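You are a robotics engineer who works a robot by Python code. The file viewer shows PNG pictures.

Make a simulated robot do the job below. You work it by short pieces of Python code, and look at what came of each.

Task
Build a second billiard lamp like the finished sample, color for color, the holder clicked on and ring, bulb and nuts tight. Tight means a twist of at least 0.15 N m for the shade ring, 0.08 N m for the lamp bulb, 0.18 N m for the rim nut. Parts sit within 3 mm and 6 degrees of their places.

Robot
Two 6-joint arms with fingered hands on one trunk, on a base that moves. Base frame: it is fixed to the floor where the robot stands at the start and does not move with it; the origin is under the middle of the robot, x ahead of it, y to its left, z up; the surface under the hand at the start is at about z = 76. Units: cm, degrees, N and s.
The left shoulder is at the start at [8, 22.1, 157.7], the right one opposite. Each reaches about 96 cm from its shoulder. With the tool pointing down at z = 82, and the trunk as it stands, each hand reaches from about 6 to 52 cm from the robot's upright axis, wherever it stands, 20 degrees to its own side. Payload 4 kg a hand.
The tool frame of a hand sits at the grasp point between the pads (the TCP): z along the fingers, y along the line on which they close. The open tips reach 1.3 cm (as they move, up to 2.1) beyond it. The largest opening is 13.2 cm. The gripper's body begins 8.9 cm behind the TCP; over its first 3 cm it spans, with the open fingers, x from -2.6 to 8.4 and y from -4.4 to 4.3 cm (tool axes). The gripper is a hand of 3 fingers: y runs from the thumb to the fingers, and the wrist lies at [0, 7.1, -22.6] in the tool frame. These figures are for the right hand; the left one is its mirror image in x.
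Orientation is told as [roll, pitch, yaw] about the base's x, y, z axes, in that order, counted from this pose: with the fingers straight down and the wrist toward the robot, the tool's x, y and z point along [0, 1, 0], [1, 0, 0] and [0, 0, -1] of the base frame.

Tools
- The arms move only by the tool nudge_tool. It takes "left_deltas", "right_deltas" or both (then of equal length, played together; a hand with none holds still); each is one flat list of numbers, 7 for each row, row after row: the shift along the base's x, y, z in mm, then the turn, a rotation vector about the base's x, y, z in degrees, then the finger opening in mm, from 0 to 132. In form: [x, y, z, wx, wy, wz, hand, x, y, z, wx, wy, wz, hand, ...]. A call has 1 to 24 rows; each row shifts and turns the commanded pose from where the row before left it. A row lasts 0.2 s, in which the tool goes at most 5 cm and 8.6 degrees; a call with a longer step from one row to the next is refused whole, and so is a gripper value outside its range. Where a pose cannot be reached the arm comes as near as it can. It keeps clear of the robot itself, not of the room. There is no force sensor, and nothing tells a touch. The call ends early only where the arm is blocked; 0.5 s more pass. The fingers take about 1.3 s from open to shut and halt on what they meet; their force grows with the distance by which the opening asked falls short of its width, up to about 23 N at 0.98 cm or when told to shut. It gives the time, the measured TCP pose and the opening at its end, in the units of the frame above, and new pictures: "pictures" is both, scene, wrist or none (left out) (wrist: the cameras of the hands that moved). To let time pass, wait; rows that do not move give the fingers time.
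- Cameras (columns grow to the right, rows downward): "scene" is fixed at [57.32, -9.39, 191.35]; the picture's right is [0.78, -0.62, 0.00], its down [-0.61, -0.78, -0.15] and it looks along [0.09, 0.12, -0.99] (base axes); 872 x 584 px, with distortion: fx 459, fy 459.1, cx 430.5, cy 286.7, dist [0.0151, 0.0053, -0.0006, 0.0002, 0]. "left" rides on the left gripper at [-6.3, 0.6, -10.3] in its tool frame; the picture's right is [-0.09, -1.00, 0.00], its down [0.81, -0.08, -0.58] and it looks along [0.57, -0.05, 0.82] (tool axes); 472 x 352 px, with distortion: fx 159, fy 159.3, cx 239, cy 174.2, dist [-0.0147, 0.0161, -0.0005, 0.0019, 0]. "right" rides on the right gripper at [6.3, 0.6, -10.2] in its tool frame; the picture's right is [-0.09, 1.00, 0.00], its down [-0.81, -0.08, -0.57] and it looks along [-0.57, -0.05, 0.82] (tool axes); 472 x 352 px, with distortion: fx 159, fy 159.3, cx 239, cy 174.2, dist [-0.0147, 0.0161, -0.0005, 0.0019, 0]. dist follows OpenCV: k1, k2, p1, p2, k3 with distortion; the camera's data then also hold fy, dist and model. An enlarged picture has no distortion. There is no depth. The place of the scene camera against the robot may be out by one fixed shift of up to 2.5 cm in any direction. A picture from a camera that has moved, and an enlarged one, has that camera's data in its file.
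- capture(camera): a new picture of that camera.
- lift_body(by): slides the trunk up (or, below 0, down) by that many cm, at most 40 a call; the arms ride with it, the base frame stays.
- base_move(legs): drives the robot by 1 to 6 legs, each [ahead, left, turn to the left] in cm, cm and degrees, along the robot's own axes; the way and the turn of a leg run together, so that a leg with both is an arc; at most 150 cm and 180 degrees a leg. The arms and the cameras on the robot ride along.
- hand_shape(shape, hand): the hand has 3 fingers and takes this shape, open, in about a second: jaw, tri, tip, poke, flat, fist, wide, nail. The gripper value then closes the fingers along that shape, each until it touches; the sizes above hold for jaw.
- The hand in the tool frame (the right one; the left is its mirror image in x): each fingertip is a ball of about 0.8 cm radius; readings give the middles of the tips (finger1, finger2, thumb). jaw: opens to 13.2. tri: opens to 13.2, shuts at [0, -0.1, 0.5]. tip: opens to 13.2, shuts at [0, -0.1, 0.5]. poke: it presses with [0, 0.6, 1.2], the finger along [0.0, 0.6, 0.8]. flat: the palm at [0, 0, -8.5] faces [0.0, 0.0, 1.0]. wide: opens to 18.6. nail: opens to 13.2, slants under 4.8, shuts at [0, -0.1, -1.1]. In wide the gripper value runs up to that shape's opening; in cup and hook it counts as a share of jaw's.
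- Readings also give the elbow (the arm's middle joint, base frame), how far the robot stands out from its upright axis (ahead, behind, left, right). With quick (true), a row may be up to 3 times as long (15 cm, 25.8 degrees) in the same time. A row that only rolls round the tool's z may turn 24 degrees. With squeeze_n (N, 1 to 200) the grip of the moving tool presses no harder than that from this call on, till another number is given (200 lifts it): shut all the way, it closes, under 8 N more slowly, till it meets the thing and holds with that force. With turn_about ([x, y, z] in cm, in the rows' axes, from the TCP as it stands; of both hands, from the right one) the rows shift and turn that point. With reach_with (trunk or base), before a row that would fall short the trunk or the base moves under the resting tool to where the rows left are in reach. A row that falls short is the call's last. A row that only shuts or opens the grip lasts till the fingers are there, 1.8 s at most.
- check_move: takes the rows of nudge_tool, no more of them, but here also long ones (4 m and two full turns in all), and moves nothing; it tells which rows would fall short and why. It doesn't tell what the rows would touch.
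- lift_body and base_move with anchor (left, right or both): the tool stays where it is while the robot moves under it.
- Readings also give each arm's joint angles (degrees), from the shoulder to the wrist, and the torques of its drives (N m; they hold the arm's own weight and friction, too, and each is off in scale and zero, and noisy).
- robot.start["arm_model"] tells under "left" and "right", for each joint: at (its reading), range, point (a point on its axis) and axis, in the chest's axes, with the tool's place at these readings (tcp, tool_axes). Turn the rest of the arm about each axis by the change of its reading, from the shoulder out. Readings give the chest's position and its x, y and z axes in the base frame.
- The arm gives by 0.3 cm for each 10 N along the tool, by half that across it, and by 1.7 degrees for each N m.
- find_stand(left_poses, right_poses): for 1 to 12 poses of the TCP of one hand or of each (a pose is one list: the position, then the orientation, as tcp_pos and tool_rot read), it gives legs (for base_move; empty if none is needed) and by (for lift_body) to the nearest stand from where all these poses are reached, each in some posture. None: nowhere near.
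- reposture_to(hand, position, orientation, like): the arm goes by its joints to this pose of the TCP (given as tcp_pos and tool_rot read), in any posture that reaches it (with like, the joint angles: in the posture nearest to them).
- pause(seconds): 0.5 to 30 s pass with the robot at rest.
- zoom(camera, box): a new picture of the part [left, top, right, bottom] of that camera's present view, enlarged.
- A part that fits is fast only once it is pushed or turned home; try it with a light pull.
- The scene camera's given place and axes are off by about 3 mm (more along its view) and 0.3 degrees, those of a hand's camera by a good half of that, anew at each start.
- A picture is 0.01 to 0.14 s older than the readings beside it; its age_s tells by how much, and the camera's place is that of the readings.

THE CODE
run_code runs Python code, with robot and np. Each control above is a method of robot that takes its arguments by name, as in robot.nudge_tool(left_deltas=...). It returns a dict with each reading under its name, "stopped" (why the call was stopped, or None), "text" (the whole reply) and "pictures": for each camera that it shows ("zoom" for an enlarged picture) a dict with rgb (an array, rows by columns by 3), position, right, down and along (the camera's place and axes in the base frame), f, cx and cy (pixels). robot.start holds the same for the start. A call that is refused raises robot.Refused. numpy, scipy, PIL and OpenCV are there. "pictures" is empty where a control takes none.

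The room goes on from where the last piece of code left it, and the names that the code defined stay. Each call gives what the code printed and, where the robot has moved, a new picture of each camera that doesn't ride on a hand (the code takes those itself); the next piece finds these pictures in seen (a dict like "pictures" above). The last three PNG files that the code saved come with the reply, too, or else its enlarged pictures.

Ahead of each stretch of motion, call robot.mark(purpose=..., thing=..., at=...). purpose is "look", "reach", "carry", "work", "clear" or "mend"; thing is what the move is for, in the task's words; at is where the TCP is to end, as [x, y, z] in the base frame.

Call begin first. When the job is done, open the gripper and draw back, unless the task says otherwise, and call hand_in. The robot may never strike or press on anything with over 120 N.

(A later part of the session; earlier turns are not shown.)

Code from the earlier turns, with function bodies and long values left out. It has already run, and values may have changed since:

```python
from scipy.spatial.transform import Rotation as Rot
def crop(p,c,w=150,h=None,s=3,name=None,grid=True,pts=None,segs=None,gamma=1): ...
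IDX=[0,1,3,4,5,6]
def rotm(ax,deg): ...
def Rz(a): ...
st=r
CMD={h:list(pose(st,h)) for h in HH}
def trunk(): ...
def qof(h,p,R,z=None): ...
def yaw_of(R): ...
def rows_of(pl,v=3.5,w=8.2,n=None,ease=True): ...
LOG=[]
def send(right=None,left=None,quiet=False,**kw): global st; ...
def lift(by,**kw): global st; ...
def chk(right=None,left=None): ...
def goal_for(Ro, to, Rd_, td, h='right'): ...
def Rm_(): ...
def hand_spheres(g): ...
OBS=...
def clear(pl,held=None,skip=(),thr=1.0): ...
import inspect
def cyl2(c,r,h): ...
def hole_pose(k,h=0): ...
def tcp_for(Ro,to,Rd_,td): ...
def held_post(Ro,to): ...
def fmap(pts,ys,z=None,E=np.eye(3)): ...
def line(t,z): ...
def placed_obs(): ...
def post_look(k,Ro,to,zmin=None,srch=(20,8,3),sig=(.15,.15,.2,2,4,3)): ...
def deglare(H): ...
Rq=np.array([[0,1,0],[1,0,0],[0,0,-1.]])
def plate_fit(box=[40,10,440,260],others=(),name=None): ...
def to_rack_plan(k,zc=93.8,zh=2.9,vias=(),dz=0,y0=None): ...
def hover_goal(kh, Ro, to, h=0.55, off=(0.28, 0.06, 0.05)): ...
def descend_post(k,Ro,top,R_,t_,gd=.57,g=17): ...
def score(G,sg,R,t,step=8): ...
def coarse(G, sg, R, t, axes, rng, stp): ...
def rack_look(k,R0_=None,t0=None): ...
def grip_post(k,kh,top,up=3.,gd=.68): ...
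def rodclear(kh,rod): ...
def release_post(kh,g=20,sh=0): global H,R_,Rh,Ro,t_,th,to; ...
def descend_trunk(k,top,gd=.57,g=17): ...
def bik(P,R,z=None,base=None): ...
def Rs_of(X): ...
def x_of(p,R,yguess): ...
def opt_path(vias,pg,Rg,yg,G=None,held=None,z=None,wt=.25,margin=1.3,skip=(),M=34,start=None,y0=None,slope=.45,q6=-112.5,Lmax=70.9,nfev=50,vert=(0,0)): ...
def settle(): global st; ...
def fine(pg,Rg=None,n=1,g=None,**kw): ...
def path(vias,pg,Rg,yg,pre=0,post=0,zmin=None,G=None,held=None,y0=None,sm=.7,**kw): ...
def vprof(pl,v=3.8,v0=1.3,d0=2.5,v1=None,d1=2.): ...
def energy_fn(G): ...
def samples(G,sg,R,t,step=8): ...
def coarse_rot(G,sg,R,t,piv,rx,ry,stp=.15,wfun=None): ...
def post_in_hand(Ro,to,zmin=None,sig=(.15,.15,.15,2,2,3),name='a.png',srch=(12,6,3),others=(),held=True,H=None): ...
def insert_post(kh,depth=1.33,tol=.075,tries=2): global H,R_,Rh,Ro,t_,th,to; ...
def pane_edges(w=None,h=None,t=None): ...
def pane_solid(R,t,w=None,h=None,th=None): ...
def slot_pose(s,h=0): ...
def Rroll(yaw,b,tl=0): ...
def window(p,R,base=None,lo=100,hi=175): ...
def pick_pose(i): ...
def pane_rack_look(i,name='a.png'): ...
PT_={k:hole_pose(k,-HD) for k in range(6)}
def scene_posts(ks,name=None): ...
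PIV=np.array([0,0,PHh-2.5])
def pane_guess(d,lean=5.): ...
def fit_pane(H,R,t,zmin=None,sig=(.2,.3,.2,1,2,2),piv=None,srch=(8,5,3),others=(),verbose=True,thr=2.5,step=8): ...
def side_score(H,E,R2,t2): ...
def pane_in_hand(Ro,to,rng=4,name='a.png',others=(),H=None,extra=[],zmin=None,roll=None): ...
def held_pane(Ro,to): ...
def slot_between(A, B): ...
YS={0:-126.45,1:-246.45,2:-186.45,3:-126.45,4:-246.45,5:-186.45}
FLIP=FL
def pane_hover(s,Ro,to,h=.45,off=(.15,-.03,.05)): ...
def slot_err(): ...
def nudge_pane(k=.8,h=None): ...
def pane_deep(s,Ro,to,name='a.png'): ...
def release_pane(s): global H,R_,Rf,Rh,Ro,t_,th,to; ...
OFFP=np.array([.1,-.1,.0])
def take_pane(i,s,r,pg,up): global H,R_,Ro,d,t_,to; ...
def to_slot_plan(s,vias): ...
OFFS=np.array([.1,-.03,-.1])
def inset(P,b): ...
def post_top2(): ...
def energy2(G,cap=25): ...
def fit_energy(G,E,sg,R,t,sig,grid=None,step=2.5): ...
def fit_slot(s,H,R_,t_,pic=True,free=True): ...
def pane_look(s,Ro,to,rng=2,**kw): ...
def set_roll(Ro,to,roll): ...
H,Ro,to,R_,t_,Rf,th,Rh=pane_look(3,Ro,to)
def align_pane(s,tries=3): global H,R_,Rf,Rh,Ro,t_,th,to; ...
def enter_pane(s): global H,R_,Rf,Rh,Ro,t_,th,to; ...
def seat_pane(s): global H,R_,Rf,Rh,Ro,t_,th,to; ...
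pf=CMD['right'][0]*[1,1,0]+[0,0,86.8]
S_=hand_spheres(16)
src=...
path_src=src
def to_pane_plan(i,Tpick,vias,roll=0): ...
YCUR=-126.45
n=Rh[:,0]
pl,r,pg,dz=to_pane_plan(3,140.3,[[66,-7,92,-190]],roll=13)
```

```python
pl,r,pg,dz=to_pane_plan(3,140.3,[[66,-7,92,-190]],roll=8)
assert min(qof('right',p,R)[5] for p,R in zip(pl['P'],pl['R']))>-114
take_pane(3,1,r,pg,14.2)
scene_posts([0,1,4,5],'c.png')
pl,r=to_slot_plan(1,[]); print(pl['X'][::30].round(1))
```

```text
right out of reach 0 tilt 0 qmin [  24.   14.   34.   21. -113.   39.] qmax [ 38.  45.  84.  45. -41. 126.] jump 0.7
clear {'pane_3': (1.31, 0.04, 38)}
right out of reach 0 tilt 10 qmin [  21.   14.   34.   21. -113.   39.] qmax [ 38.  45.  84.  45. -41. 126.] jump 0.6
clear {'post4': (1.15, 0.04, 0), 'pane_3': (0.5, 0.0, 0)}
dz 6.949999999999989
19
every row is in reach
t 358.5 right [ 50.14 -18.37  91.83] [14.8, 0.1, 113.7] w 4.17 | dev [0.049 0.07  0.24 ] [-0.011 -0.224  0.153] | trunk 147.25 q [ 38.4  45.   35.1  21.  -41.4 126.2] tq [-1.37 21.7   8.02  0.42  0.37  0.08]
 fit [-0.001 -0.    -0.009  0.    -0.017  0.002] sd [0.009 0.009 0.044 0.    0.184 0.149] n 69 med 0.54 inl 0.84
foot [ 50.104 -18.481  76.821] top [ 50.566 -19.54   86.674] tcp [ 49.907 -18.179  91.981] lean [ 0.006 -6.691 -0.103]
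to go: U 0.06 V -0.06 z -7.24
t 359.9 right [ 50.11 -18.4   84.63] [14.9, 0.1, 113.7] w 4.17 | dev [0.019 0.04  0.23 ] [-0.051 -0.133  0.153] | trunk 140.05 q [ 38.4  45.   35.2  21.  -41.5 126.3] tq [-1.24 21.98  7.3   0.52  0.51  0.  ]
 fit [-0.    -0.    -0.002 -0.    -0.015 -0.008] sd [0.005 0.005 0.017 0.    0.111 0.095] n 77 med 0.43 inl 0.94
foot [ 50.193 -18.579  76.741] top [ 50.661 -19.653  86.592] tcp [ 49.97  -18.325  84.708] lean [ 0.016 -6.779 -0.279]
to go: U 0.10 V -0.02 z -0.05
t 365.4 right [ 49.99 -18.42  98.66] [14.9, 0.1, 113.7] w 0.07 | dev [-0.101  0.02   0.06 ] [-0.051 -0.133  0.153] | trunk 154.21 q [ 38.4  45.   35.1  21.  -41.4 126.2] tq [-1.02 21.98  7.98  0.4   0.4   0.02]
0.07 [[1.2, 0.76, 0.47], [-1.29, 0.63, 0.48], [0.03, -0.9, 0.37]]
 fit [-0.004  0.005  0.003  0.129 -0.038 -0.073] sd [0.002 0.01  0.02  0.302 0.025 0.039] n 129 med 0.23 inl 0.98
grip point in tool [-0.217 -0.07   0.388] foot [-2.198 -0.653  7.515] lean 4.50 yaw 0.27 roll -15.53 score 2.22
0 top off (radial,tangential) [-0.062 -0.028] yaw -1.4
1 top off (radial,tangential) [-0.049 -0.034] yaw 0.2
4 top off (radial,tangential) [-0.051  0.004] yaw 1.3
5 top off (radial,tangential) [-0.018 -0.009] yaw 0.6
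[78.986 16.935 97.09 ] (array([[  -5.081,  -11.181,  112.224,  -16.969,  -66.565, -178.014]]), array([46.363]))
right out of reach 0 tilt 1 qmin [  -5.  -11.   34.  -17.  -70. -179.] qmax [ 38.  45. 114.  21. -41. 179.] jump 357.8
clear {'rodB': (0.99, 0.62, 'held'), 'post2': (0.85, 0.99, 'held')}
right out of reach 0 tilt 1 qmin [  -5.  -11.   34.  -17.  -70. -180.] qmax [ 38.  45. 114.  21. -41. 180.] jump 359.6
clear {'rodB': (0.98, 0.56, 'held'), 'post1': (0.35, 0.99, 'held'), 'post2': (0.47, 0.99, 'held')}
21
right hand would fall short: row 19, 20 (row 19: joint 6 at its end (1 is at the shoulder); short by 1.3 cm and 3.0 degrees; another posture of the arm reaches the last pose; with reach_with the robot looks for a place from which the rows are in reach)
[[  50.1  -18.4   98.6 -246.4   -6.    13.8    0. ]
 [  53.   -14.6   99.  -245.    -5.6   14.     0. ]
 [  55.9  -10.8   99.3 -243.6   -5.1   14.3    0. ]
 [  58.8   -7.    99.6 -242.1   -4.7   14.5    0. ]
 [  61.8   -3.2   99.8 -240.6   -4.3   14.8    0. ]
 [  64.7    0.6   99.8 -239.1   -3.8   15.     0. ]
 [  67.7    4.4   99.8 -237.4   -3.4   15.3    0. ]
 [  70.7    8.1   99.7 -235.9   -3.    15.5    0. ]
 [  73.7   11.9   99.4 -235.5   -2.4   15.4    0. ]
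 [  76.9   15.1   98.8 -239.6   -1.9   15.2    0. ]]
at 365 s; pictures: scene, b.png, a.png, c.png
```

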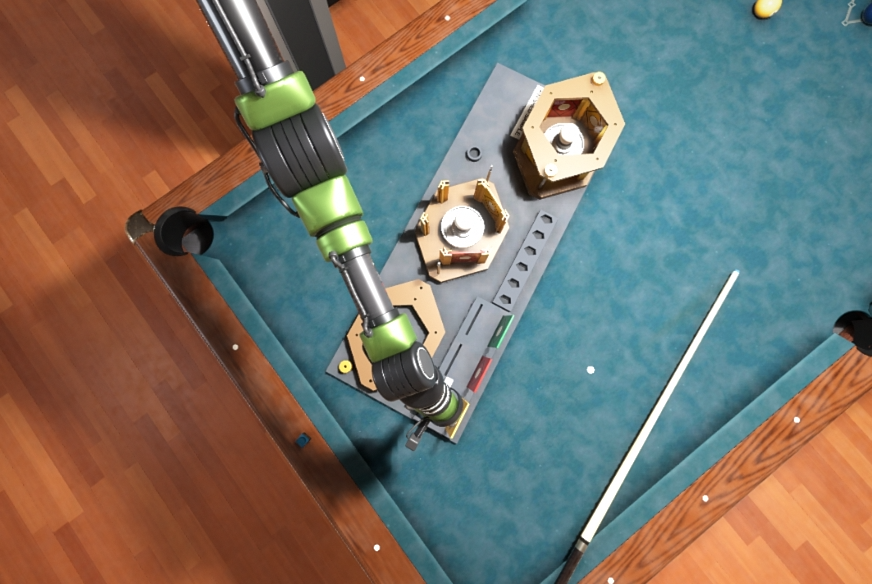

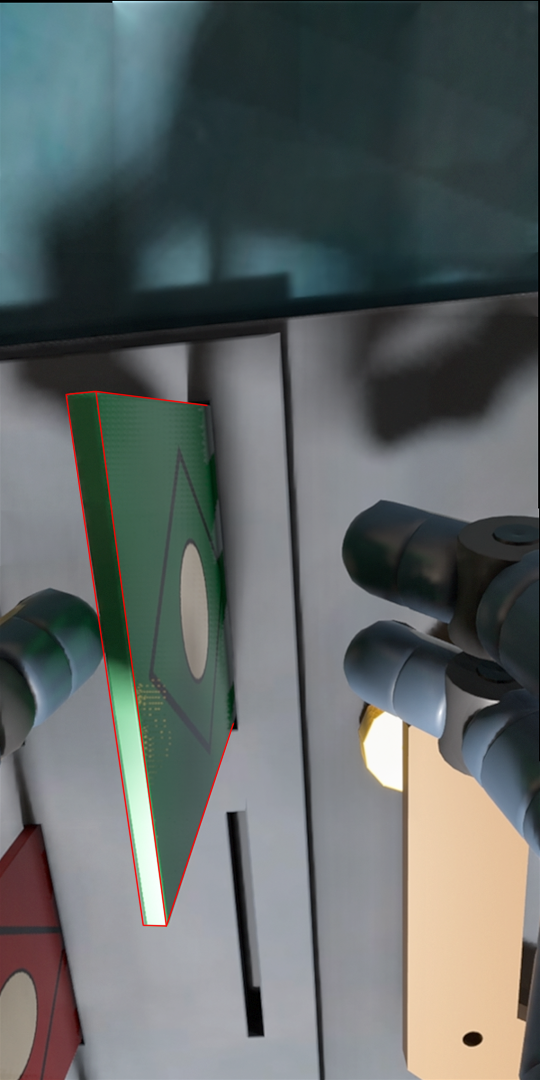

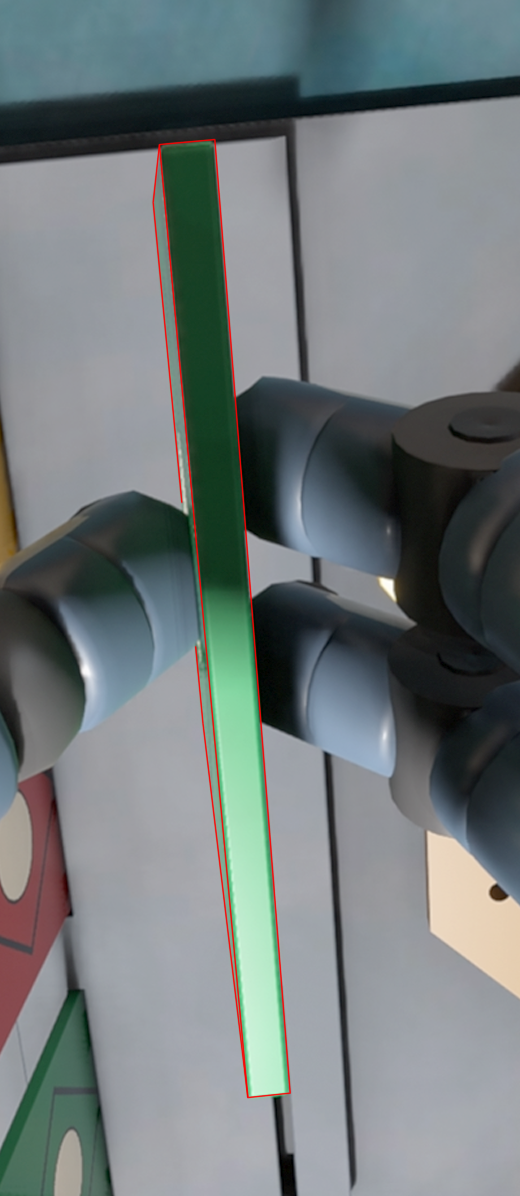

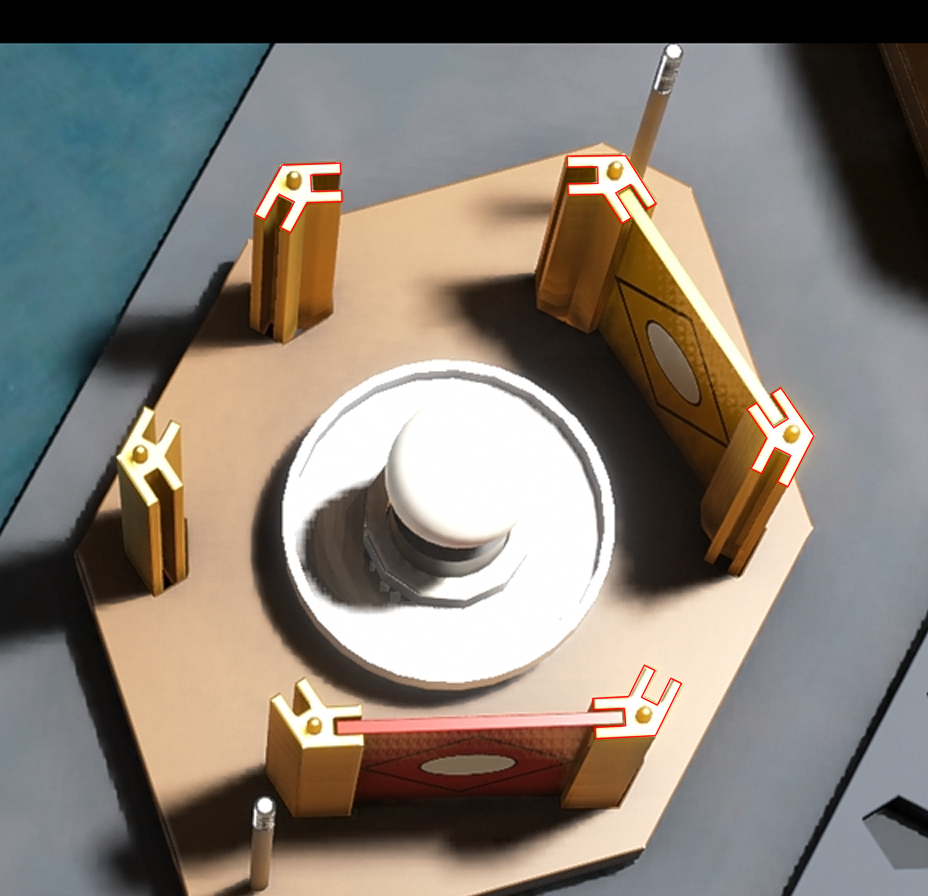

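```python
print(trunk())
for s in(1,4):
    R,t=slot_pose(s); p=t*[1,1,0]+[0,0,97.2]
    for b in(-25,-15,0,15,25,30):
        print(s,b,[(z,bik(p[None],Rroll(113.55,b,-4.5)[None],z)[0][0][[2,3,4,5]].round(0).tolist()) for z in(135,145,154.2,158)])
```

```text
154.21
1 -25 [(135, [131.0, 33.0, -102.0, -178.0]), (145, [120.0, 33.0, -87.0, 172.0]), (154.2, [107.0, 34.0, -73.0, 164.0]), (158, [101.0, 36.0, -68.0, 160.0])]
1 -15 [(135, [134.0, 22.0, -103.0, -180.0]), (145, [124.0, 21.0, -85.0, 173.0]), (154.2, [111.0, 23.0, -70.0, 167.0]), (158, [105.0, 24.0, -65.0, 164.0])]
1 0 [(135, [136.0, 3.0, -102.0, 176.0]), (145, [126.0, 3.0, -83.0, 175.0]), (154.2, [114.0, 3.0, -67.0, 175.0]), (158, [108.0, 3.0, -61.0, 174.0])]
1 15 [(135, [135.0, -16.0, -101.0, 173.0]), (145, [125.0, -16.0, -82.0, 178.0]), (154.2, [112.0, -17.0, -67.0, -177.0]), (158, [106.0, -18.0, -61.0, -175.0])]
1 25 [(135, [133.0, -28.0, -99.0, 172.0]), (145, [123.0, -28.0, -82.0, -180.0]), (154.2, [109.0, -30.0, -68.0, -172.0]), (158, [103.0, -31.0, -63.0, -168.0])]
1 30 [(135, [132.0, -34.0, -98.0, 171.0]), (145, [121.0, -34.0, -82.0, -179.0]), (154.2, [107.0, -36.0, -69.0, -170.0]), (158, [101.0, -38.0, -64.0, -165.0])]
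4 -25 [(135, [101.0, 29.0, -92.0, -177.0]), (145, [92.0, 30.0, -78.0, 175.0]), (154.2, [78.0, 32.0, -66.0, 167.0]), (158, [71.0, 34.0, -60.0, 163.0])]
4 -15 [(135, [104.0, 18.0, -93.0, -179.0]), (145, [95.0, 19.0, -79.0, 176.0]), (154.2, [82.0, 20.0, -65.0, 171.0]), (158, [76.0, 22.0, -59.0, 168.0])]
4 0 [(135, [106.0, 2.0, -93.0, 177.0]), (145, [97.0, 2.0, -78.0, 177.0]), (154.2, [85.0, 2.0, -64.0, 176.0]), (158, [79.0, 2.0, -57.0, 176.0])]
4 15 [(135, [106.0, -14.0, -92.0, 174.0]), (145, [97.0, -15.0, -77.0, 178.0]), (154.2, [84.0, -16.0, -63.0, -178.0]), (158, [77.0, -17.0, -57.0, -176.0])]
4 25 [(135, [104.0, -25.0, -90.0, 172.0]), (145, [94.0, -26.0, -76.0, 179.0]), (154.2, [81.0, -29.0, -63.0, -174.0]), (158, [74.0, -30.0, -57.0, -170.0])]
4 30 [(135, [102.0, -30.0, -89.0, 172.0]), (145, [92.0, -32.0, -76.0, 179.0]), (154.2, [79.0, -35.0, -63.0, -172.0]), (158, [71.0, -37.0, -58.0, -167.0])]
at 365 s; pictures: none, as the robot has not moved
```

```python
FLIP[4]=0; YS[4]=-66.45
pg,Rg=pane_hover(4,Ro,to,h=.4,off=OFFS); print(pg)
for z in(156,157,157.5,158,158.5): print(z,bik(pg[None],Rg[None],z))
print(st['trunk travel left (down, up)'])
p,_=pick_pose(2)
for z in(135,138,140,141): print(z,bik(p[None],Rroll(113.55,-15)[None],z))
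```

```text
[85.745  1.933 97.09 ]
156 (array([[   9.506,   35.706,   46.811,    7.859, -119.84 ,  -13.005]]), array([68.828]))
157 (array([[   9.505,   36.426,   43.822,    7.691, -117.593,  -13.354]]), array([69.364]))
157.5 (array([[   9.505,   36.853,   42.196,    7.61 , -116.405,  -13.533]]), array([69.636]))
158 (array([[   9.505,   37.334,   40.463,    7.531, -115.164,  -13.715]]), array([69.91]))
158.5 (array([[   9.504,   37.879,   38.602,    7.453, -113.859,  -13.903]]), array([70.187]))
[-79.5, 4.5]
135 (array([[ 26.978,  41.116,  50.871,  31.442, -62.227, 152.094]]), array([68.025]))
138 (array([[ 26.971,  42.122,  44.009,  33.268, -57.274, 148.473]]), array([69.332]))
140 (array([[ 26.967,  43.487,  38.084,  35.034, -53.497, 145.367]]), array([70.261]))
141 (array([[ 26.964,  44.52 ,  34.419,  36.213, -51.356, 143.435]]), array([70.742]))
at 365 s; pictures: none, as the robot has not moved
```

```python
pl=path([[66,-9,101,-160],[80,-2.5,99,-95]],pg,Rg,YS[4],post=.35,held=held_pane(Ro,to),wt=.6,margin=.8,y0=-246.45,z=158.6,q6=-113.8,Lmax=71.1,start=None) if False else None
c0=CMD['right'][0].copy(); CMD['right'][0]=c0+[0,0,158.6-trunk()]
try: pl=path([[66,-9,101,-160],[80,-2.5,99,-95]],pg,Rg,YS[4],post=.35,held=held_pane(Ro,to),wt=.6,margin=.8,y0=-246.45,z=158.6,q6=-113.8,Lmax=71.1)
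finally: CMD['right'][0]=c0
print(pl['X'][::15].round(1))
for i in range(0,300,20):
    Rp=pl['R'][i]@Ro; print(i,'pane tilt in-plane %.1f out %.1f'%(np.degrees(np.arcsin(Rp[2,1])),np.degrees(np.arcsin(Rp[2,0]))),bik(pl['P'][i][None],pl['R'][i][None],158.6)[0].round(1))
```

```text
right out of reach 0 tilt 1 qmin [  10.   38.   31.    7. -115.  -14.] qmax [ 38.  45.  41.  37. -41. 127.] jump 0.8
clear {'post5': (0.56, 0.99, 'held'), 'post4': (0.71, 0.99, 'held')}
right out of reach 0 tilt 1 qmin [  10.   38.   31.    7. -115.  -14.] qmax [ 38.  45.  41.  37. -41. 127.] jump 0.6
clear {'post5': (0.34, 0.99, 'held'), 'post4': (0.51, 0.99, 'held'), 'pane_5': (1.3, 0.99, 'held'), 'pane_3': (1.36, 0.99, 'held')}
[[  50.1  -18.4  103.  -246.4   -6.    13.8    0. ]
 [  52.   -17.4  102.8 -237.4   -5.6   12.3    0. ]
 [  53.9  -16.4  102.6 -228.3   -5.2   10.8    0. ]
 [  55.8  -15.4  102.4 -219.3   -4.8    9.3    0. ]
 [  57.7  -14.4  102.2 -210.2   -4.4    7.8    0. ]
 [  59.6  -13.3  102.  -201.1   -3.9    6.3    0. ]
 [  61.5  -12.3  101.8 -192.1   -3.5    4.8    0. ]
 [  63.4  -11.3  101.6 -183.    -3.1    3.3    0. ]
 [  65.3  -10.3  101.4 -173.9   -2.7    1.8    0. ]
 [  67.1   -9.3  101.2 -164.9   -2.3    0.3    0. ]
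 [  69.    -8.3  101.  -155.8   -1.9   -1.2    0. ]
 [  70.9   -7.2  100.8 -146.7   -1.5   -2.7    0. ]
 [  72.8   -6.2  100.6 -137.7   -1.1   -4.2    0. ]
 [  74.7   -5.1  100.4 -128.7   -0.8   -5.7    0. ]
 [  76.6   -4.1  100.2 -119.6   -0.4   -7.2    0. ]
 [  78.5   -3.1  100.  -110.5    0.    -8.7    0. ]
 [  80.4   -2.2   99.7 -101.4    0.5  -10.2    0. ]
 [  82.3   -1.3   99.4  -92.3    1.   -11.7    0. ]
 [  84.1   -0.3   99.1  -83.2    1.6  -13.3    0. ]
 [  85.7    0.8   98.5  -73.8    2.2  -15.     0. ]]
0 pane tilt in-plane -0.6 out -4.5 [[ 38.   45.4  34.   20.7 -40.7 126.5]]
20 pane tilt in-plane -2.8 out -2.1 [[ 37.7  43.3  38.4  26.9 -50.3 115.2]]
40 pane tilt in-plane -5.3 out -0.6 [[ 37.1  42.2  40.5  31.2 -59.3 105.5]]
60 pane tilt in-plane -7.8 out 0.1 [[ 36.3  41.9  41.   34.2 -67.6  96.6]]
80 pane tilt in-plane -10.1 out -0.1 [[ 35.2  42.   40.5  36.2 -75.3  88.2]]
100 pane tilt in-plane -11.9 out -0.9 [[ 33.9  42.5  39.1  37.3 -82.4  80. ]]
120 pane tilt in-plane -13.0 out -2.3 [[ 32.2  43.2  37.2  37.4 -88.8  71.6]]
140 pane tilt in-plane -13.4 out -3.9 [[ 30.3  43.9  35.   36.7 -94.6  63.1]]
160 pane tilt in-plane -13.0 out -5.4 [[ 28.1  44.6  32.9  35.1 -99.6  54.3]]
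180 pane tilt in-plane -11.9 out -6.7 [[  25.7   45.    31.3   32.7 -104.    45.3]]
200 pane tilt in-plane -10.1 out -7.5 [[  23.    44.7   31.3   29.7 -108.    36.3]]
220 pane tilt in-plane -8.0 out -7.6 [[  20.1   44.3   31.3   26.  -111.1   26.8]]
240 pane tilt in-plane -5.7 out -7.0 [[  17.1   43.9   31.3   21.8 -113.    16.9]]
260 pane tilt in-plane -3.3 out -5.5 [[  14.    43.2   32.    17.3 -114.1    6.8]]
280 pane tilt in-plane -1.1 out -3.2 [[  11.    41.8   33.8   12.7 -114.5   -3.6]]
at 365 s; pictures: none, as the robot has not moved
```

```python
opt_src=inspect.getsource(opt_path)
opt_src=opt_src.replace("T0=X0[:,4:].copy()","X0[:,4:]=T0=nomtilt(a,b,X0[:,3])").replace("np.linspace(a[4:],b[4:],240)","nomtilt(a,b,Xd[:,3])").replace("(X[:,4:]-T0)","(X[:,4:]-nomtilt(a,b,X[:,3]))")
def nomtilt(a,b,ys):
    la=complex(*a[4:6])*np.exp(-1j*np.radians(a[3])); lb=complex(*b[4:6])*np.exp(-1j*np.radians(b[3])); c=np.linspace(la,lb,len(ys))*np.exp(1j*np.radians(ys)); return np.c_[c.real,c.imag]
exec(opt_src); path_src=path_src.replace("np.linspace(X[0,4:6],X[-1,4:6],300)","nomtilt(X[0],X[-1],X[:,3])"); exec(path_src)
CMD['right'][0]=c0+[0,0,158.6-trunk()]
try: pl=path([[66,-9,101,-160],[80,-2.5,99,-95]],pg,Rg,YS[4],post=.35,held=held_pane(Ro,to),wt=.6,margin=.8,y0=-246.45,z=158.6,q6=-113.8,Lmax=71.)
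finally: CMD['right'][0]=c0
for i in list(range(0,300,25))+[285,292,299]:
    Rp=pl['R'][i]@Ro; print(pl['X'][i,:4].round(1),'pane tilt %.1f %.1f'%(np.degrees(np.arcsin(Rp[2,1])),np.degrees(np.arcsin(Rp[2,0]))),bik(pl['P'][i][None],pl['R'][i][None],158.6)[0].round(1))
```

```text
right out of reach 0 tilt 0 qmin [  10.   32.   34.    7. -115.  -14.] qmax [ 38.  45.  55.  41. -41. 127.] jump 0.8
clear {'post5': (0.55, 0.99, 'held'), 'post4': (0.73, 0.99, 'held')}
right out of reach 0 tilt 0 qmin [  10.   32.   34.    7. -115.  -14.] qmax [ 38.  45.  55.  41. -41. 127.] jump 0.7
clear {'post5': (0.34, 0.99, 'held'), 'post4': (0.53, 0.99, 'held'), 'pane_5': (1.32, 0.99, 'held'), 'pane_3': (1.39, 0.99, 'held')}
[  50.1  -18.4  103.  -246.4] pane tilt -0.6 -4.5 [[ 38.   45.4  34.   20.7 -40.7 126.5]]
[  53.3  -16.8  102.6 -231.3] pane tilt -0.7 -4.1 [[ 37.7  39.2  44.8  29.3 -51.4 111. ]]
[  56.4  -15.1  102.2 -216.1] pane tilt -0.7 -3.8 [[ 37.1  35.6  50.6  35.1 -61.1  97.8]]
[  59.6  -13.5  101.8 -201. ] pane tilt -0.6 -3.4 [[ 36.2  33.4  53.8  38.7 -70.4  86. ]]
[  62.7  -11.8  101.5 -185.8] pane tilt -0.6 -3.0 [[ 34.9  32.3  55.2  40.5 -79.4  75.2]]
[  65.9  -10.2  101.1 -170.7] pane tilt -0.5 -2.7 [[ 33.1  31.9  55.3  40.7 -87.7  64.8]]
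[  69.1   -8.5  100.7 -155.6] pane tilt -0.5 -2.3 [[ 30.8  32.1  54.4  39.4 -95.2  54.4]]
[  72.2   -6.9  100.3 -140.4] pane tilt -0.4 -1.9 [[  27.9   32.7   52.8   36.7 -101.7   43.9]]
[  75.4   -5.2   99.9 -125.3] pane tilt -0.4 -1.5 [[  24.6   33.6   50.6   32.7 -107.    33.1]]
[  78.6   -3.5   99.5 -110.2] pane tilt -0.3 -1.2 [[  20.8   34.9   47.8   27.6 -111.    21.9]]
[ 81.7  -1.9  99.1 -95.1] pane tilt -0.3 -0.8 [[  16.6   36.4   44.5   21.5 -113.5   10.4]]
[ 84.8  -0.2  98.7 -79.9] pane tilt 0.0 -0.5 [[  12.3   38.2   40.6   14.9 -114.5   -1.6]]
[ 85.7   0.6  98.4 -73.7] pane tilt 0.2 -0.3 [[  10.7   38.6   39.4   12.  -114.6   -6.8]]
[ 86.    1.3  98.  -69.3] pane tilt 0.2 -0.1 [[   9.8   38.3   39.2    9.7 -114.6  -10.6]]
[ 85.7   1.9  97.1 -66. ] pane tilt -0.0 -0.0 [[   9.5   38.    38.2    7.4 -113.6  -13.9]]
at 365 s; pictures: none, as the robot has not moved
```

```python
sp=slot_pose(4)[1]; robot.mark(purpose='carry',thing='green pane',at=[float(sp[0]),float(sp[1]),86.8])
lift(4.4); print(st['trunk travel left (down, up)'])
r=rows_of(pl,v=vprof(pl,2.8,2.8,v1=.9)); print(len(r))
def chk_all(r):
    # merges rows at the start so that the end of a long path is checked too
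    out=[]
    for k in sorted({0,max(0,len(r)-23)}):
        Rk=Rot.identity()
        for row in r[:k]: Rk=Rot.from_rotvec(row[3:6],degrees=True)*Rk
        if k: 
            m=max(1,k); rows=[np.r_[r[:k,:3].sum(0),Rk.as_rotvec(degrees=True),r[k-1,6]]]+list(r[k:])
        else: rows=r[:24]
        out.append(robot.check_move(right_deltas=[float(x) for x in np.ravel(rows)])['text'].split('\n')[0])
    print(out); return all('every row' in o for o in out)
assert chk_all(r)
send(r); settle()
H,Ro,to,R_,t_,Rf,th,Rh=pane_look(4,*set_roll(Ro,to,-15.),rng=3)
```

```text
t 366.6 right [ 50.05 -18.38 103.14] [14.9, 0.1, 113.7] w 0.07 | dev [-0.041  0.06   0.14 ] [-0.051 -0.133  0.153] | trunk 158.73 q [ 38.4  45.2  34.6  21.1 -41.2 126. ] tq [-1.34 22.28  8.03  0.42  0.42  0.09]
[-83.9, 0.1]
25
['every row is in reach', 'every row is in reach']
t 373.2 right [85.64  2.06 97.36] [15.4, -4.2, -66.8] w 0.09 | dev [-0.105  0.127  0.26 ] [ 0.224  0.239 -0.233] | trunk 158.64 q [   9.8   37.6   39.2    7.5 -114.3  -13.7] tq [-1.28 19.95  6.36  0.48 -0.5  -0.03]
 fit [ 0.  0.  0. -0.  0.  0.] sd [0.002 0.003 0.007 0.    0.025 0.04 ] n 134 med 0.31 inl 0.95
grip point in tool [-0.211 -0.079  0.391] foot [-2.126 -0.65   7.537] lean 4.41 yaw 0.04 roll -15.00 score 2.96
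 posts: dz 0.12 score 3.38 | far 18 segs shift [0.003 0.002] 0.0 | near 19 segs shift [-0.002 -0.001] -0.4
slot length 8.45 foot [-0.082  0.048  0.585] near end [-0.022  4.172  0.618] far end [-0.142 -4.076  0.552] rot [ 0.457  0.144 -0.834]
at 374 s; pictures: scene, a.png
```

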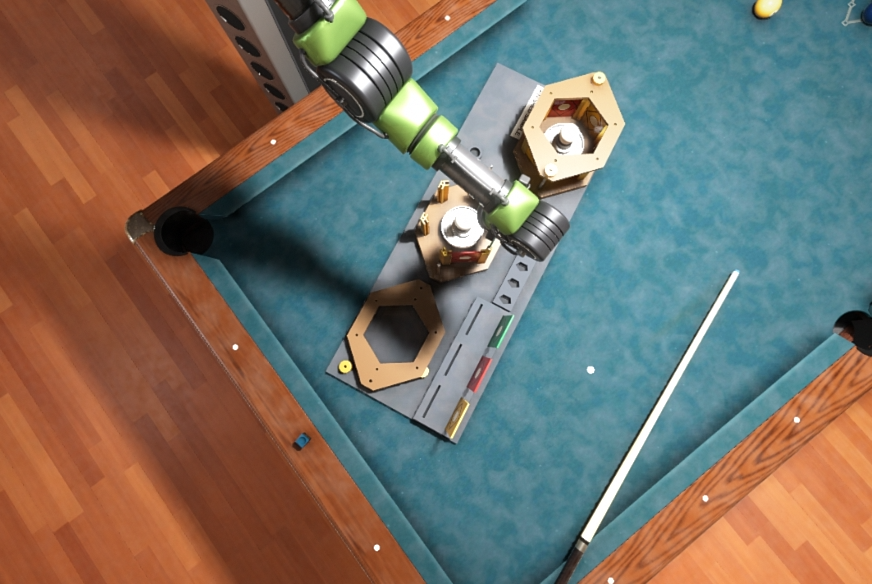

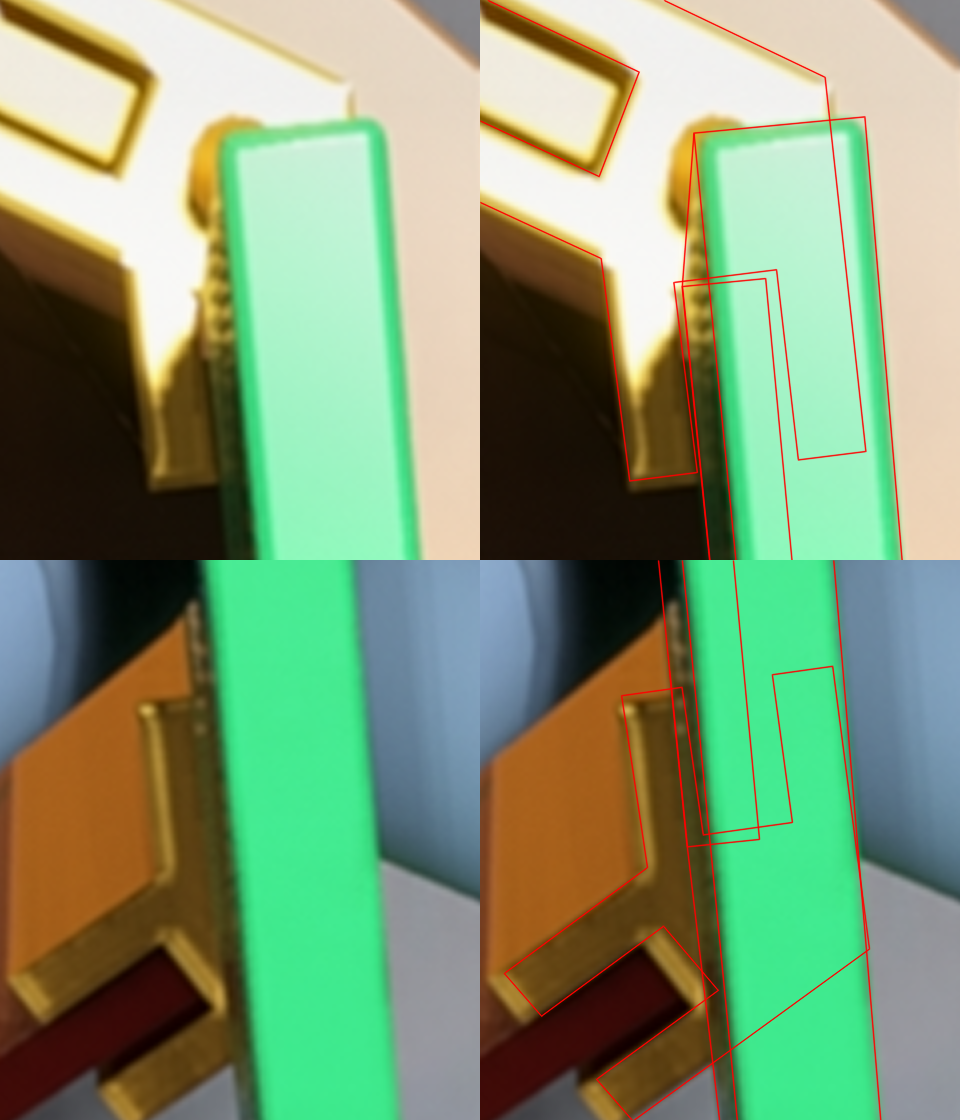

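```python
fs_src=inspect.getsource(fit_slot).replace("[.04,.04,0,0,0,.7 if near else 0],grid=(.045,.015)","[.08,.08,0,0,0,2. if near or len(sl)>=10 else 0],grid=(.09,.015)"); exec(fs_src)
Rf,th,Rh=fit_slot(4,H,R_,t_)
crop(H,np.array(H['rgb'].shape[1::-1])/2+[0,60],200,420,s=1.4,name='b.png',gamma=.6,grid=False);
print([(k,round(yaw_of(PT_[k][0]@Rq.T@np.eye(3)),1)) for k in(4,5)])
```

```text
posts: dz 0.12 score 3.38 | far 18 segs shift [-0.007 -0.025] -1.4 | near 19 segs shift [-0.003 -0.001] -0.4
slot length 8.49 foot [-0.085  0.065  0.585] near end [-0.022  4.189  0.618] far end [-0.149 -4.059  0.552] rot [ 0.457  0.144 -0.885]
[(4, np.float64(-95.2)), (5, np.float64(-35.8))]
at 374 s; pictures: a.png, b.png
```

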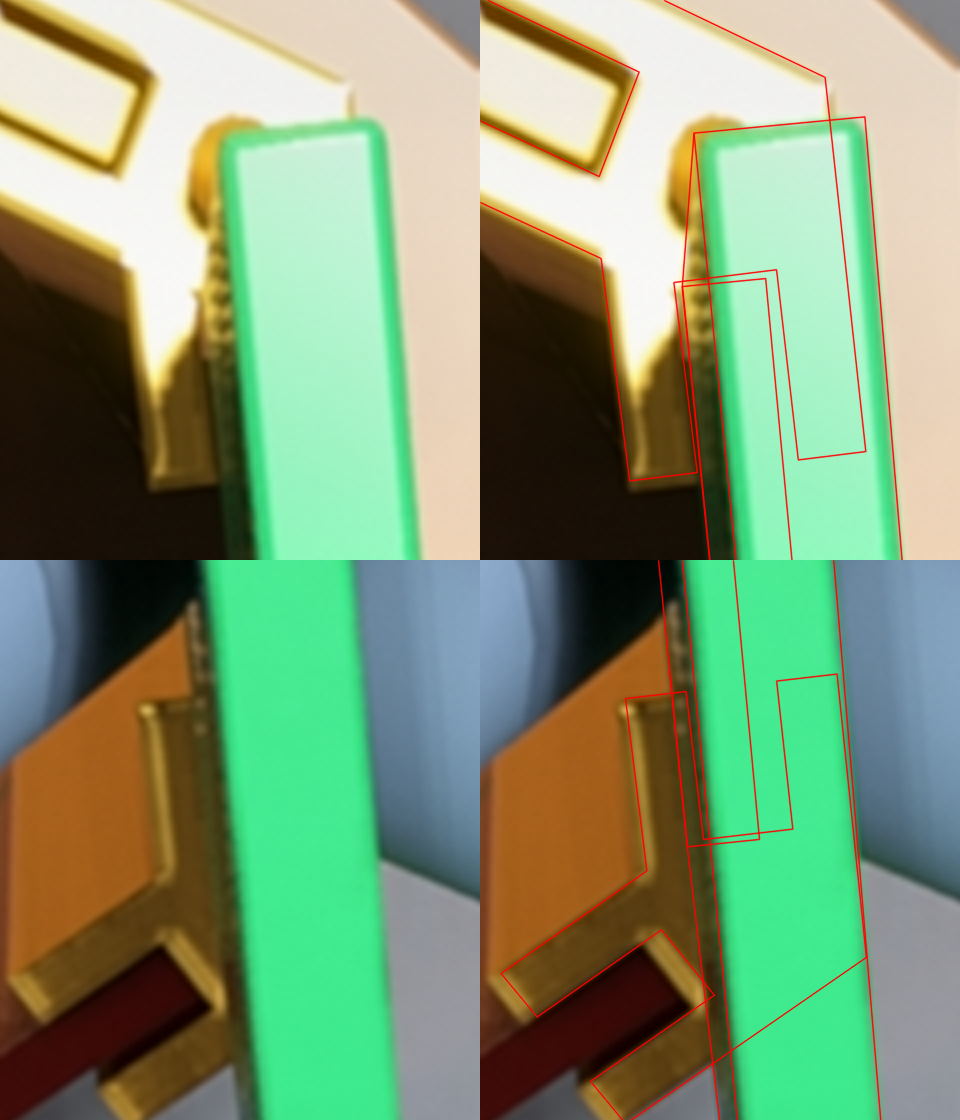

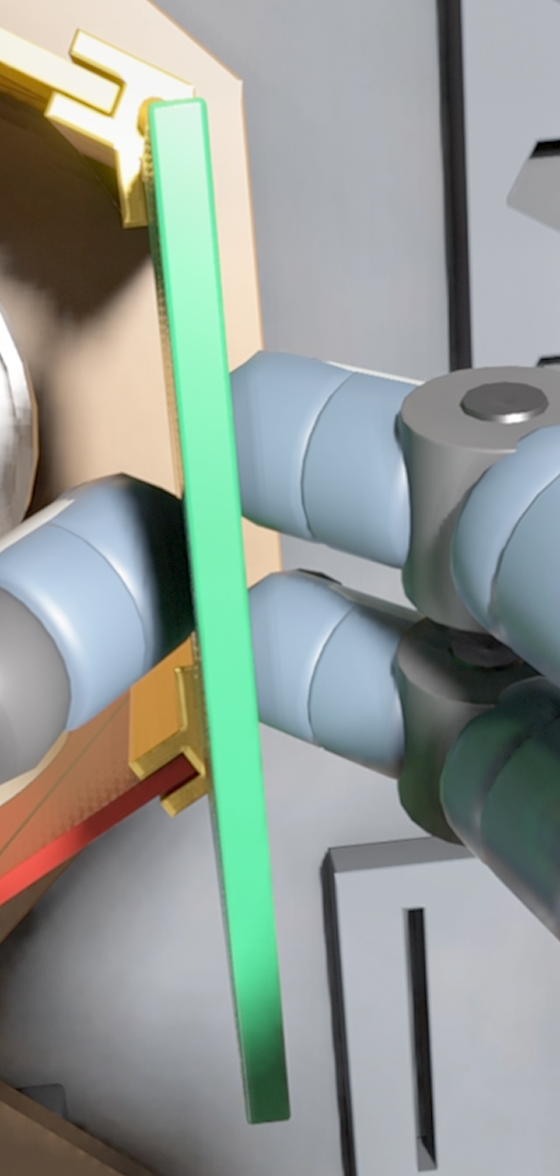

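```python
td=t_+Rh@[.06,-.09,-.17]; pg,Rg=goal_for(R_,t_,Rz(.5)@rotm(Rh[:,0],-.35)@R_,td); fine(pg,Rg,n=2)
H,Ro,to,R_,t_,Rf,th,Rh=pane_look(4,Ro,to)
```

```text
fit [-0.     0.     0.    -0.    -0.001  0.002] sd [0.002 0.003 0.007 0.    0.025 0.041] n 135 med 0.31 inl 0.96
grip point in tool [-0.212 -0.079  0.393] foot [-2.127 -0.652  7.537] lean 4.42 yaw 0.03 roll -15.00 score 3.03
 posts: dz 0.18 score 3.23 | far 22 segs shift [0.057 0.046] 0.3 | near 22 segs shift [0. 0.] 0.1
slot length 8.41 foot [ 0.066 -0.081  0.302] near end [0.065 4.044 0.302] far end [ 0.067 -4.206  0.301] rot [ 0.002 -0.012  0.018]
at 375 s; pictures: scene, a.png
```

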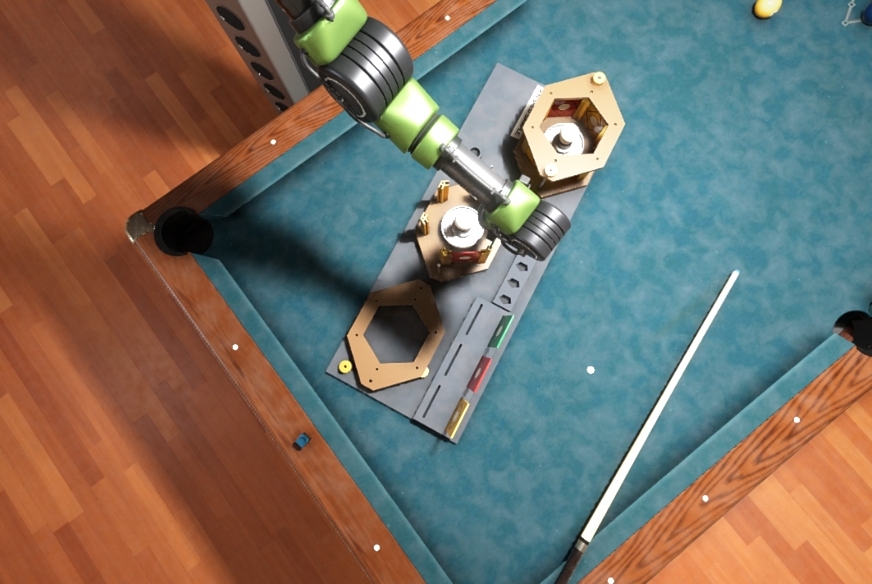

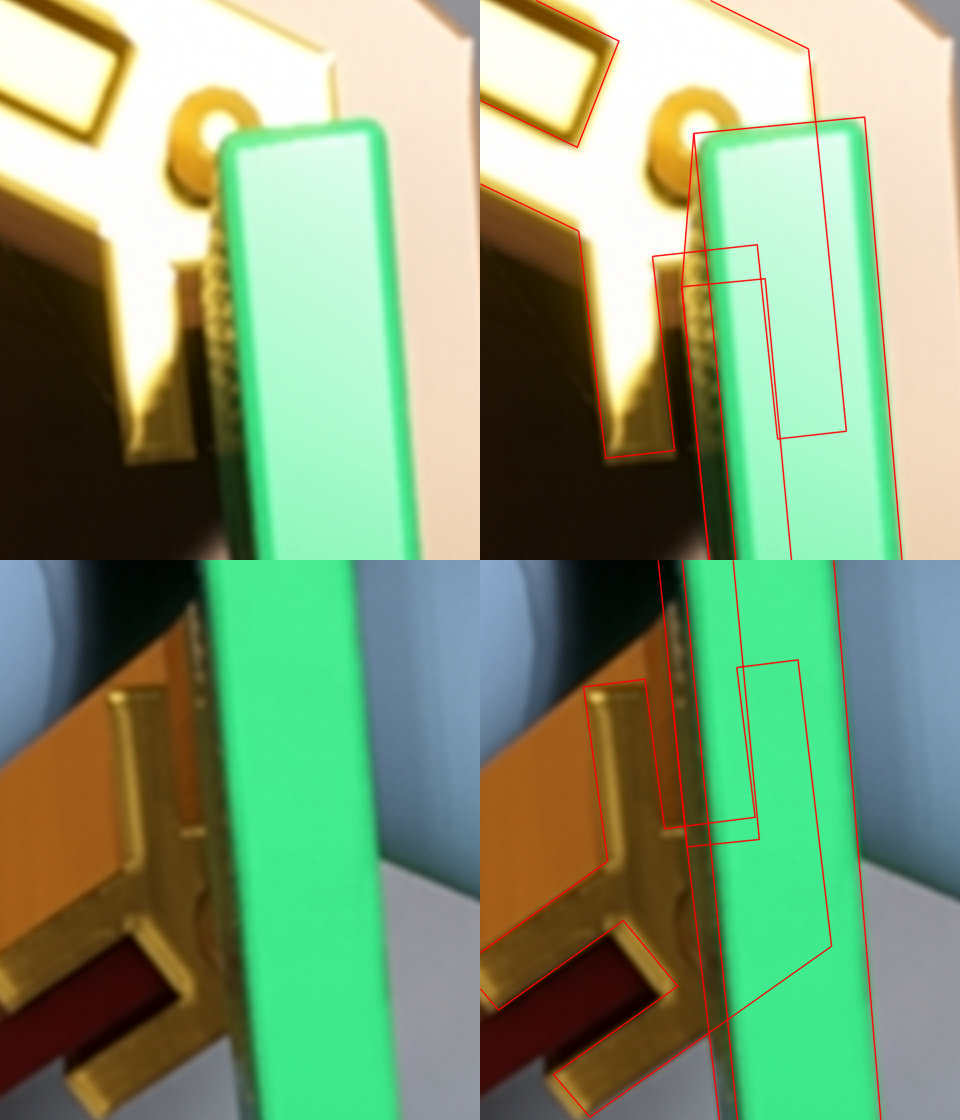

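```python
fine(CMD['right'][0]+Rh@[-.048,.04,0],n=1)
H,Ro,to,R_,t_,Rf,th,Rh=pane_look(4,Ro,to)
```

```text
fit [ 0.  0.  0. -0. -0.  0.] sd [0.002 0.003 0.007 0.    0.026 0.041] n 138 med 0.36 inl 0.95
grip point in tool [-0.212 -0.078  0.391] foot [-2.127 -0.649  7.537] lean 4.41 yaw 0.05 roll -15.00 score 2.95
 posts: dz 0.08 score 3.34 | far 18 segs shift [0.056 0.021] -0.8 | near 18 segs shift [-0.002 -0.001] -0.2
slot length 8.44 foot [-0.149 -0.053  0.359] near end [-0.118  4.072  0.366] far end [-0.18  -4.178  0.353] rot [ 0.081 -0.002 -0.422]
at 377 s; pictures: scene, a.png
```

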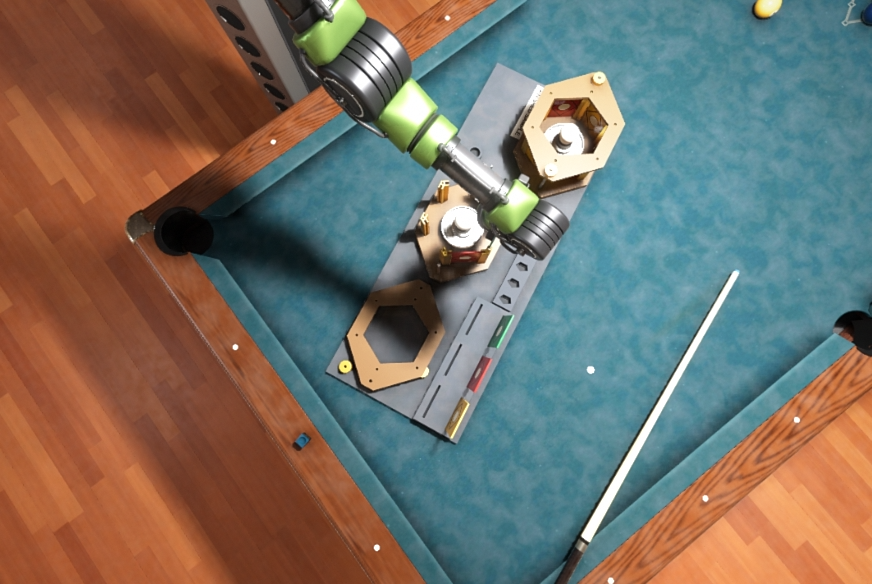

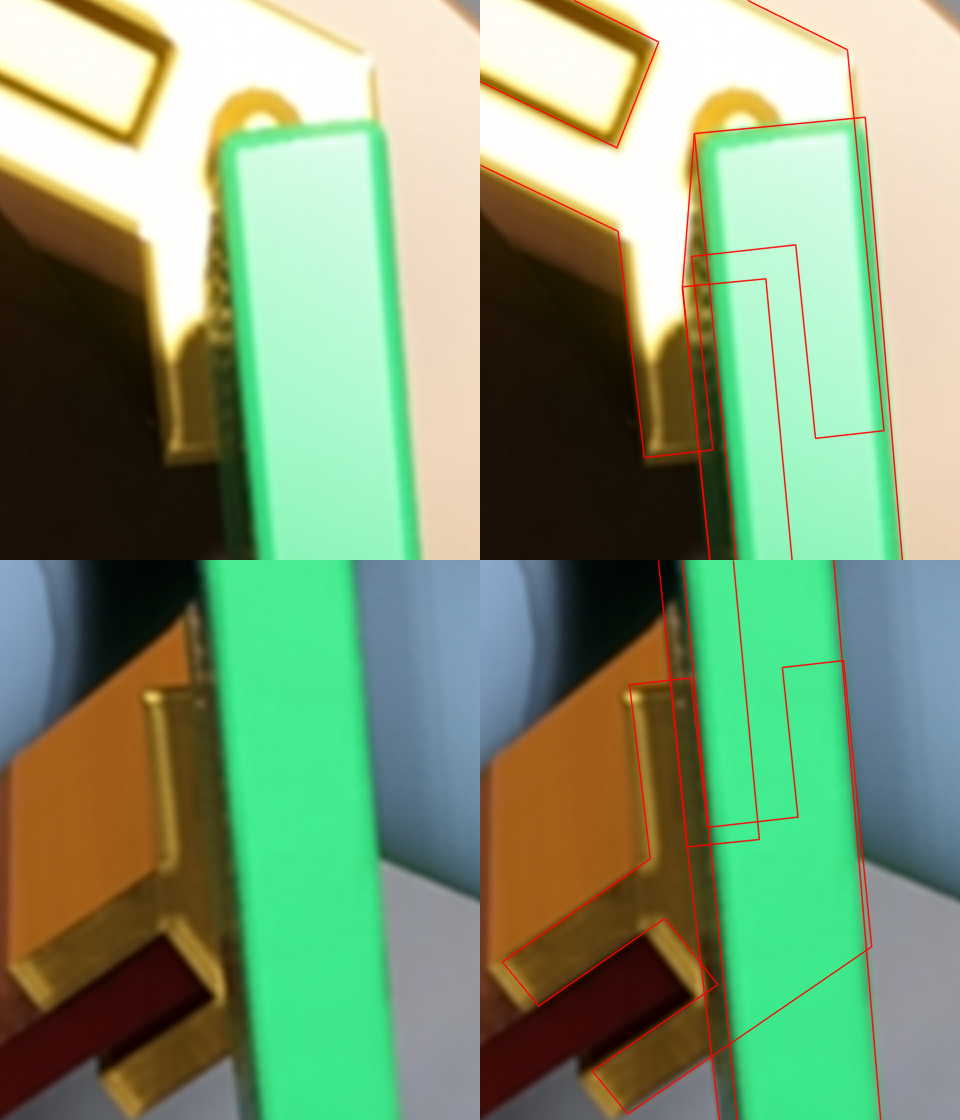

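```python
for r_,c_ in LOG[-4:]:
    q=bik(c_['right'][0][None],c_['right'][1][None],158.65)[0][0]
    print(r_['clock'],'cmd q',q.round(2),'read',np.array(r_['right_joint angles'])[IDX],'tcp-cmd',(np.array(r_['right_tcp_pos'])-c_['right'][0]).round(2),r_['chest position'],r_['chest axes'][0],np.array(r_['right_joint torques'])[IDX])
print(st['clock'],np.array(st['right_joint angles'])[IDX],np.array(st['right_tcp_pos'])-CMD['right'][0],st['chest position'],st['chest axes'],np.array(st['right_joint torques'])[IDX])
```

```text
370.4 cmd q [ 29.09  32.4   53.39  37.91 -99.18  48.03] read [ 29.3  32.1  54.2  37.9 -99.4  48.4] tcp-cmd [0.11 0.07 0.07] [84.15, 67.47, 158.64] [0.4175, -0.9087, -0.0035] [-1.09 19.59  7.32  0.86 -0.1  -0.03]
373.2 cmd q [   9.5    38.04   38.06    7.43 -113.48  -13.95] read [   9.8   37.6   39.2    7.5 -114.3  -13.7] tcp-cmd [-0.11  0.13  0.26] [84.2, 67.47, 158.64] [0.4175, -0.9087, -0.0037] [-1.28 19.95  6.36  0.48 -0.5  -0.03]
374.4 cmd q [   9.35   38.51   36.98    6.87 -112.85  -14.31] read [   9.6   37.9   38.5    6.9 -113.7  -14. ] tcp-cmd [-0.01  0.04  0.29] [84.15, 67.33, 158.72] [0.4175, -0.9087, -0.0037] [-1.68 20.28  6.47  0.52 -0.49 -0.03]
376.1 cmd q [   9.32   38.33   37.31    6.9  -112.99  -14.26] read [   9.6   37.3   39.6    6.9 -114.2  -13.9] tcp-cmd [-0.16  0.18  0.23] [84.15, 67.32, 158.72] [0.4175, -0.9087, -0.0038] [-1.04 19.6   7.08  0.5  -0.67  0.01]
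376.6 [   9.6   37.3   39.6    6.9 -114.2  -13.9] [-0.169  0.171  0.24 ] [84.15, 67.33, 158.72] [[0.4175, -0.9087, -0.0038], [0.9087, 0.4175, -0.0004], [0.002, -0.0032, 1.0]] [-1.4  19.58  6.66  0.56 -0.7   0.02]
at 377 s; pictures: none, as the robot has not moved
```

```python
fine(CMD['right'][0]+Rh@[.095,.02,0],n=1)
H,Ro,to,R_,t_,Rf,th,Rh=pane_look(4,Ro,to); print(np.array(st['right_joint angles'])[IDX],bik(CMD['right'][0][None],CMD['right'][1][None],158.65)[0][0])
```

```text
fit [-0.  0.  0. -0.  0. -0.] sd [0.002 0.003 0.007 0.    0.025 0.041] n 136 med 0.32 inl 0.94
grip point in tool [-0.211 -0.079  0.391] foot [-2.126 -0.651  7.536] lean 4.42 yaw 0.03 roll -15.00 score 2.91
 posts: dz 0.02 score 3.28 | far 19 segs shift [0.05  0.022] -0.9 | near 19 segs shift [-0.002 -0.002] -0.2
slot length 8.44 foot [-0.09   0.021  0.434] near end [-0.063  4.146  0.437] far end [-0.118 -4.104  0.431] rot [ 0.042  0.059 -0.378]
[   9.5   37.3   39.7    6.9 -114.3  -13.8] [   9.287   38.634   36.754    6.906 -112.74   -14.258]
at 377 s; pictures: scene, a.png
```

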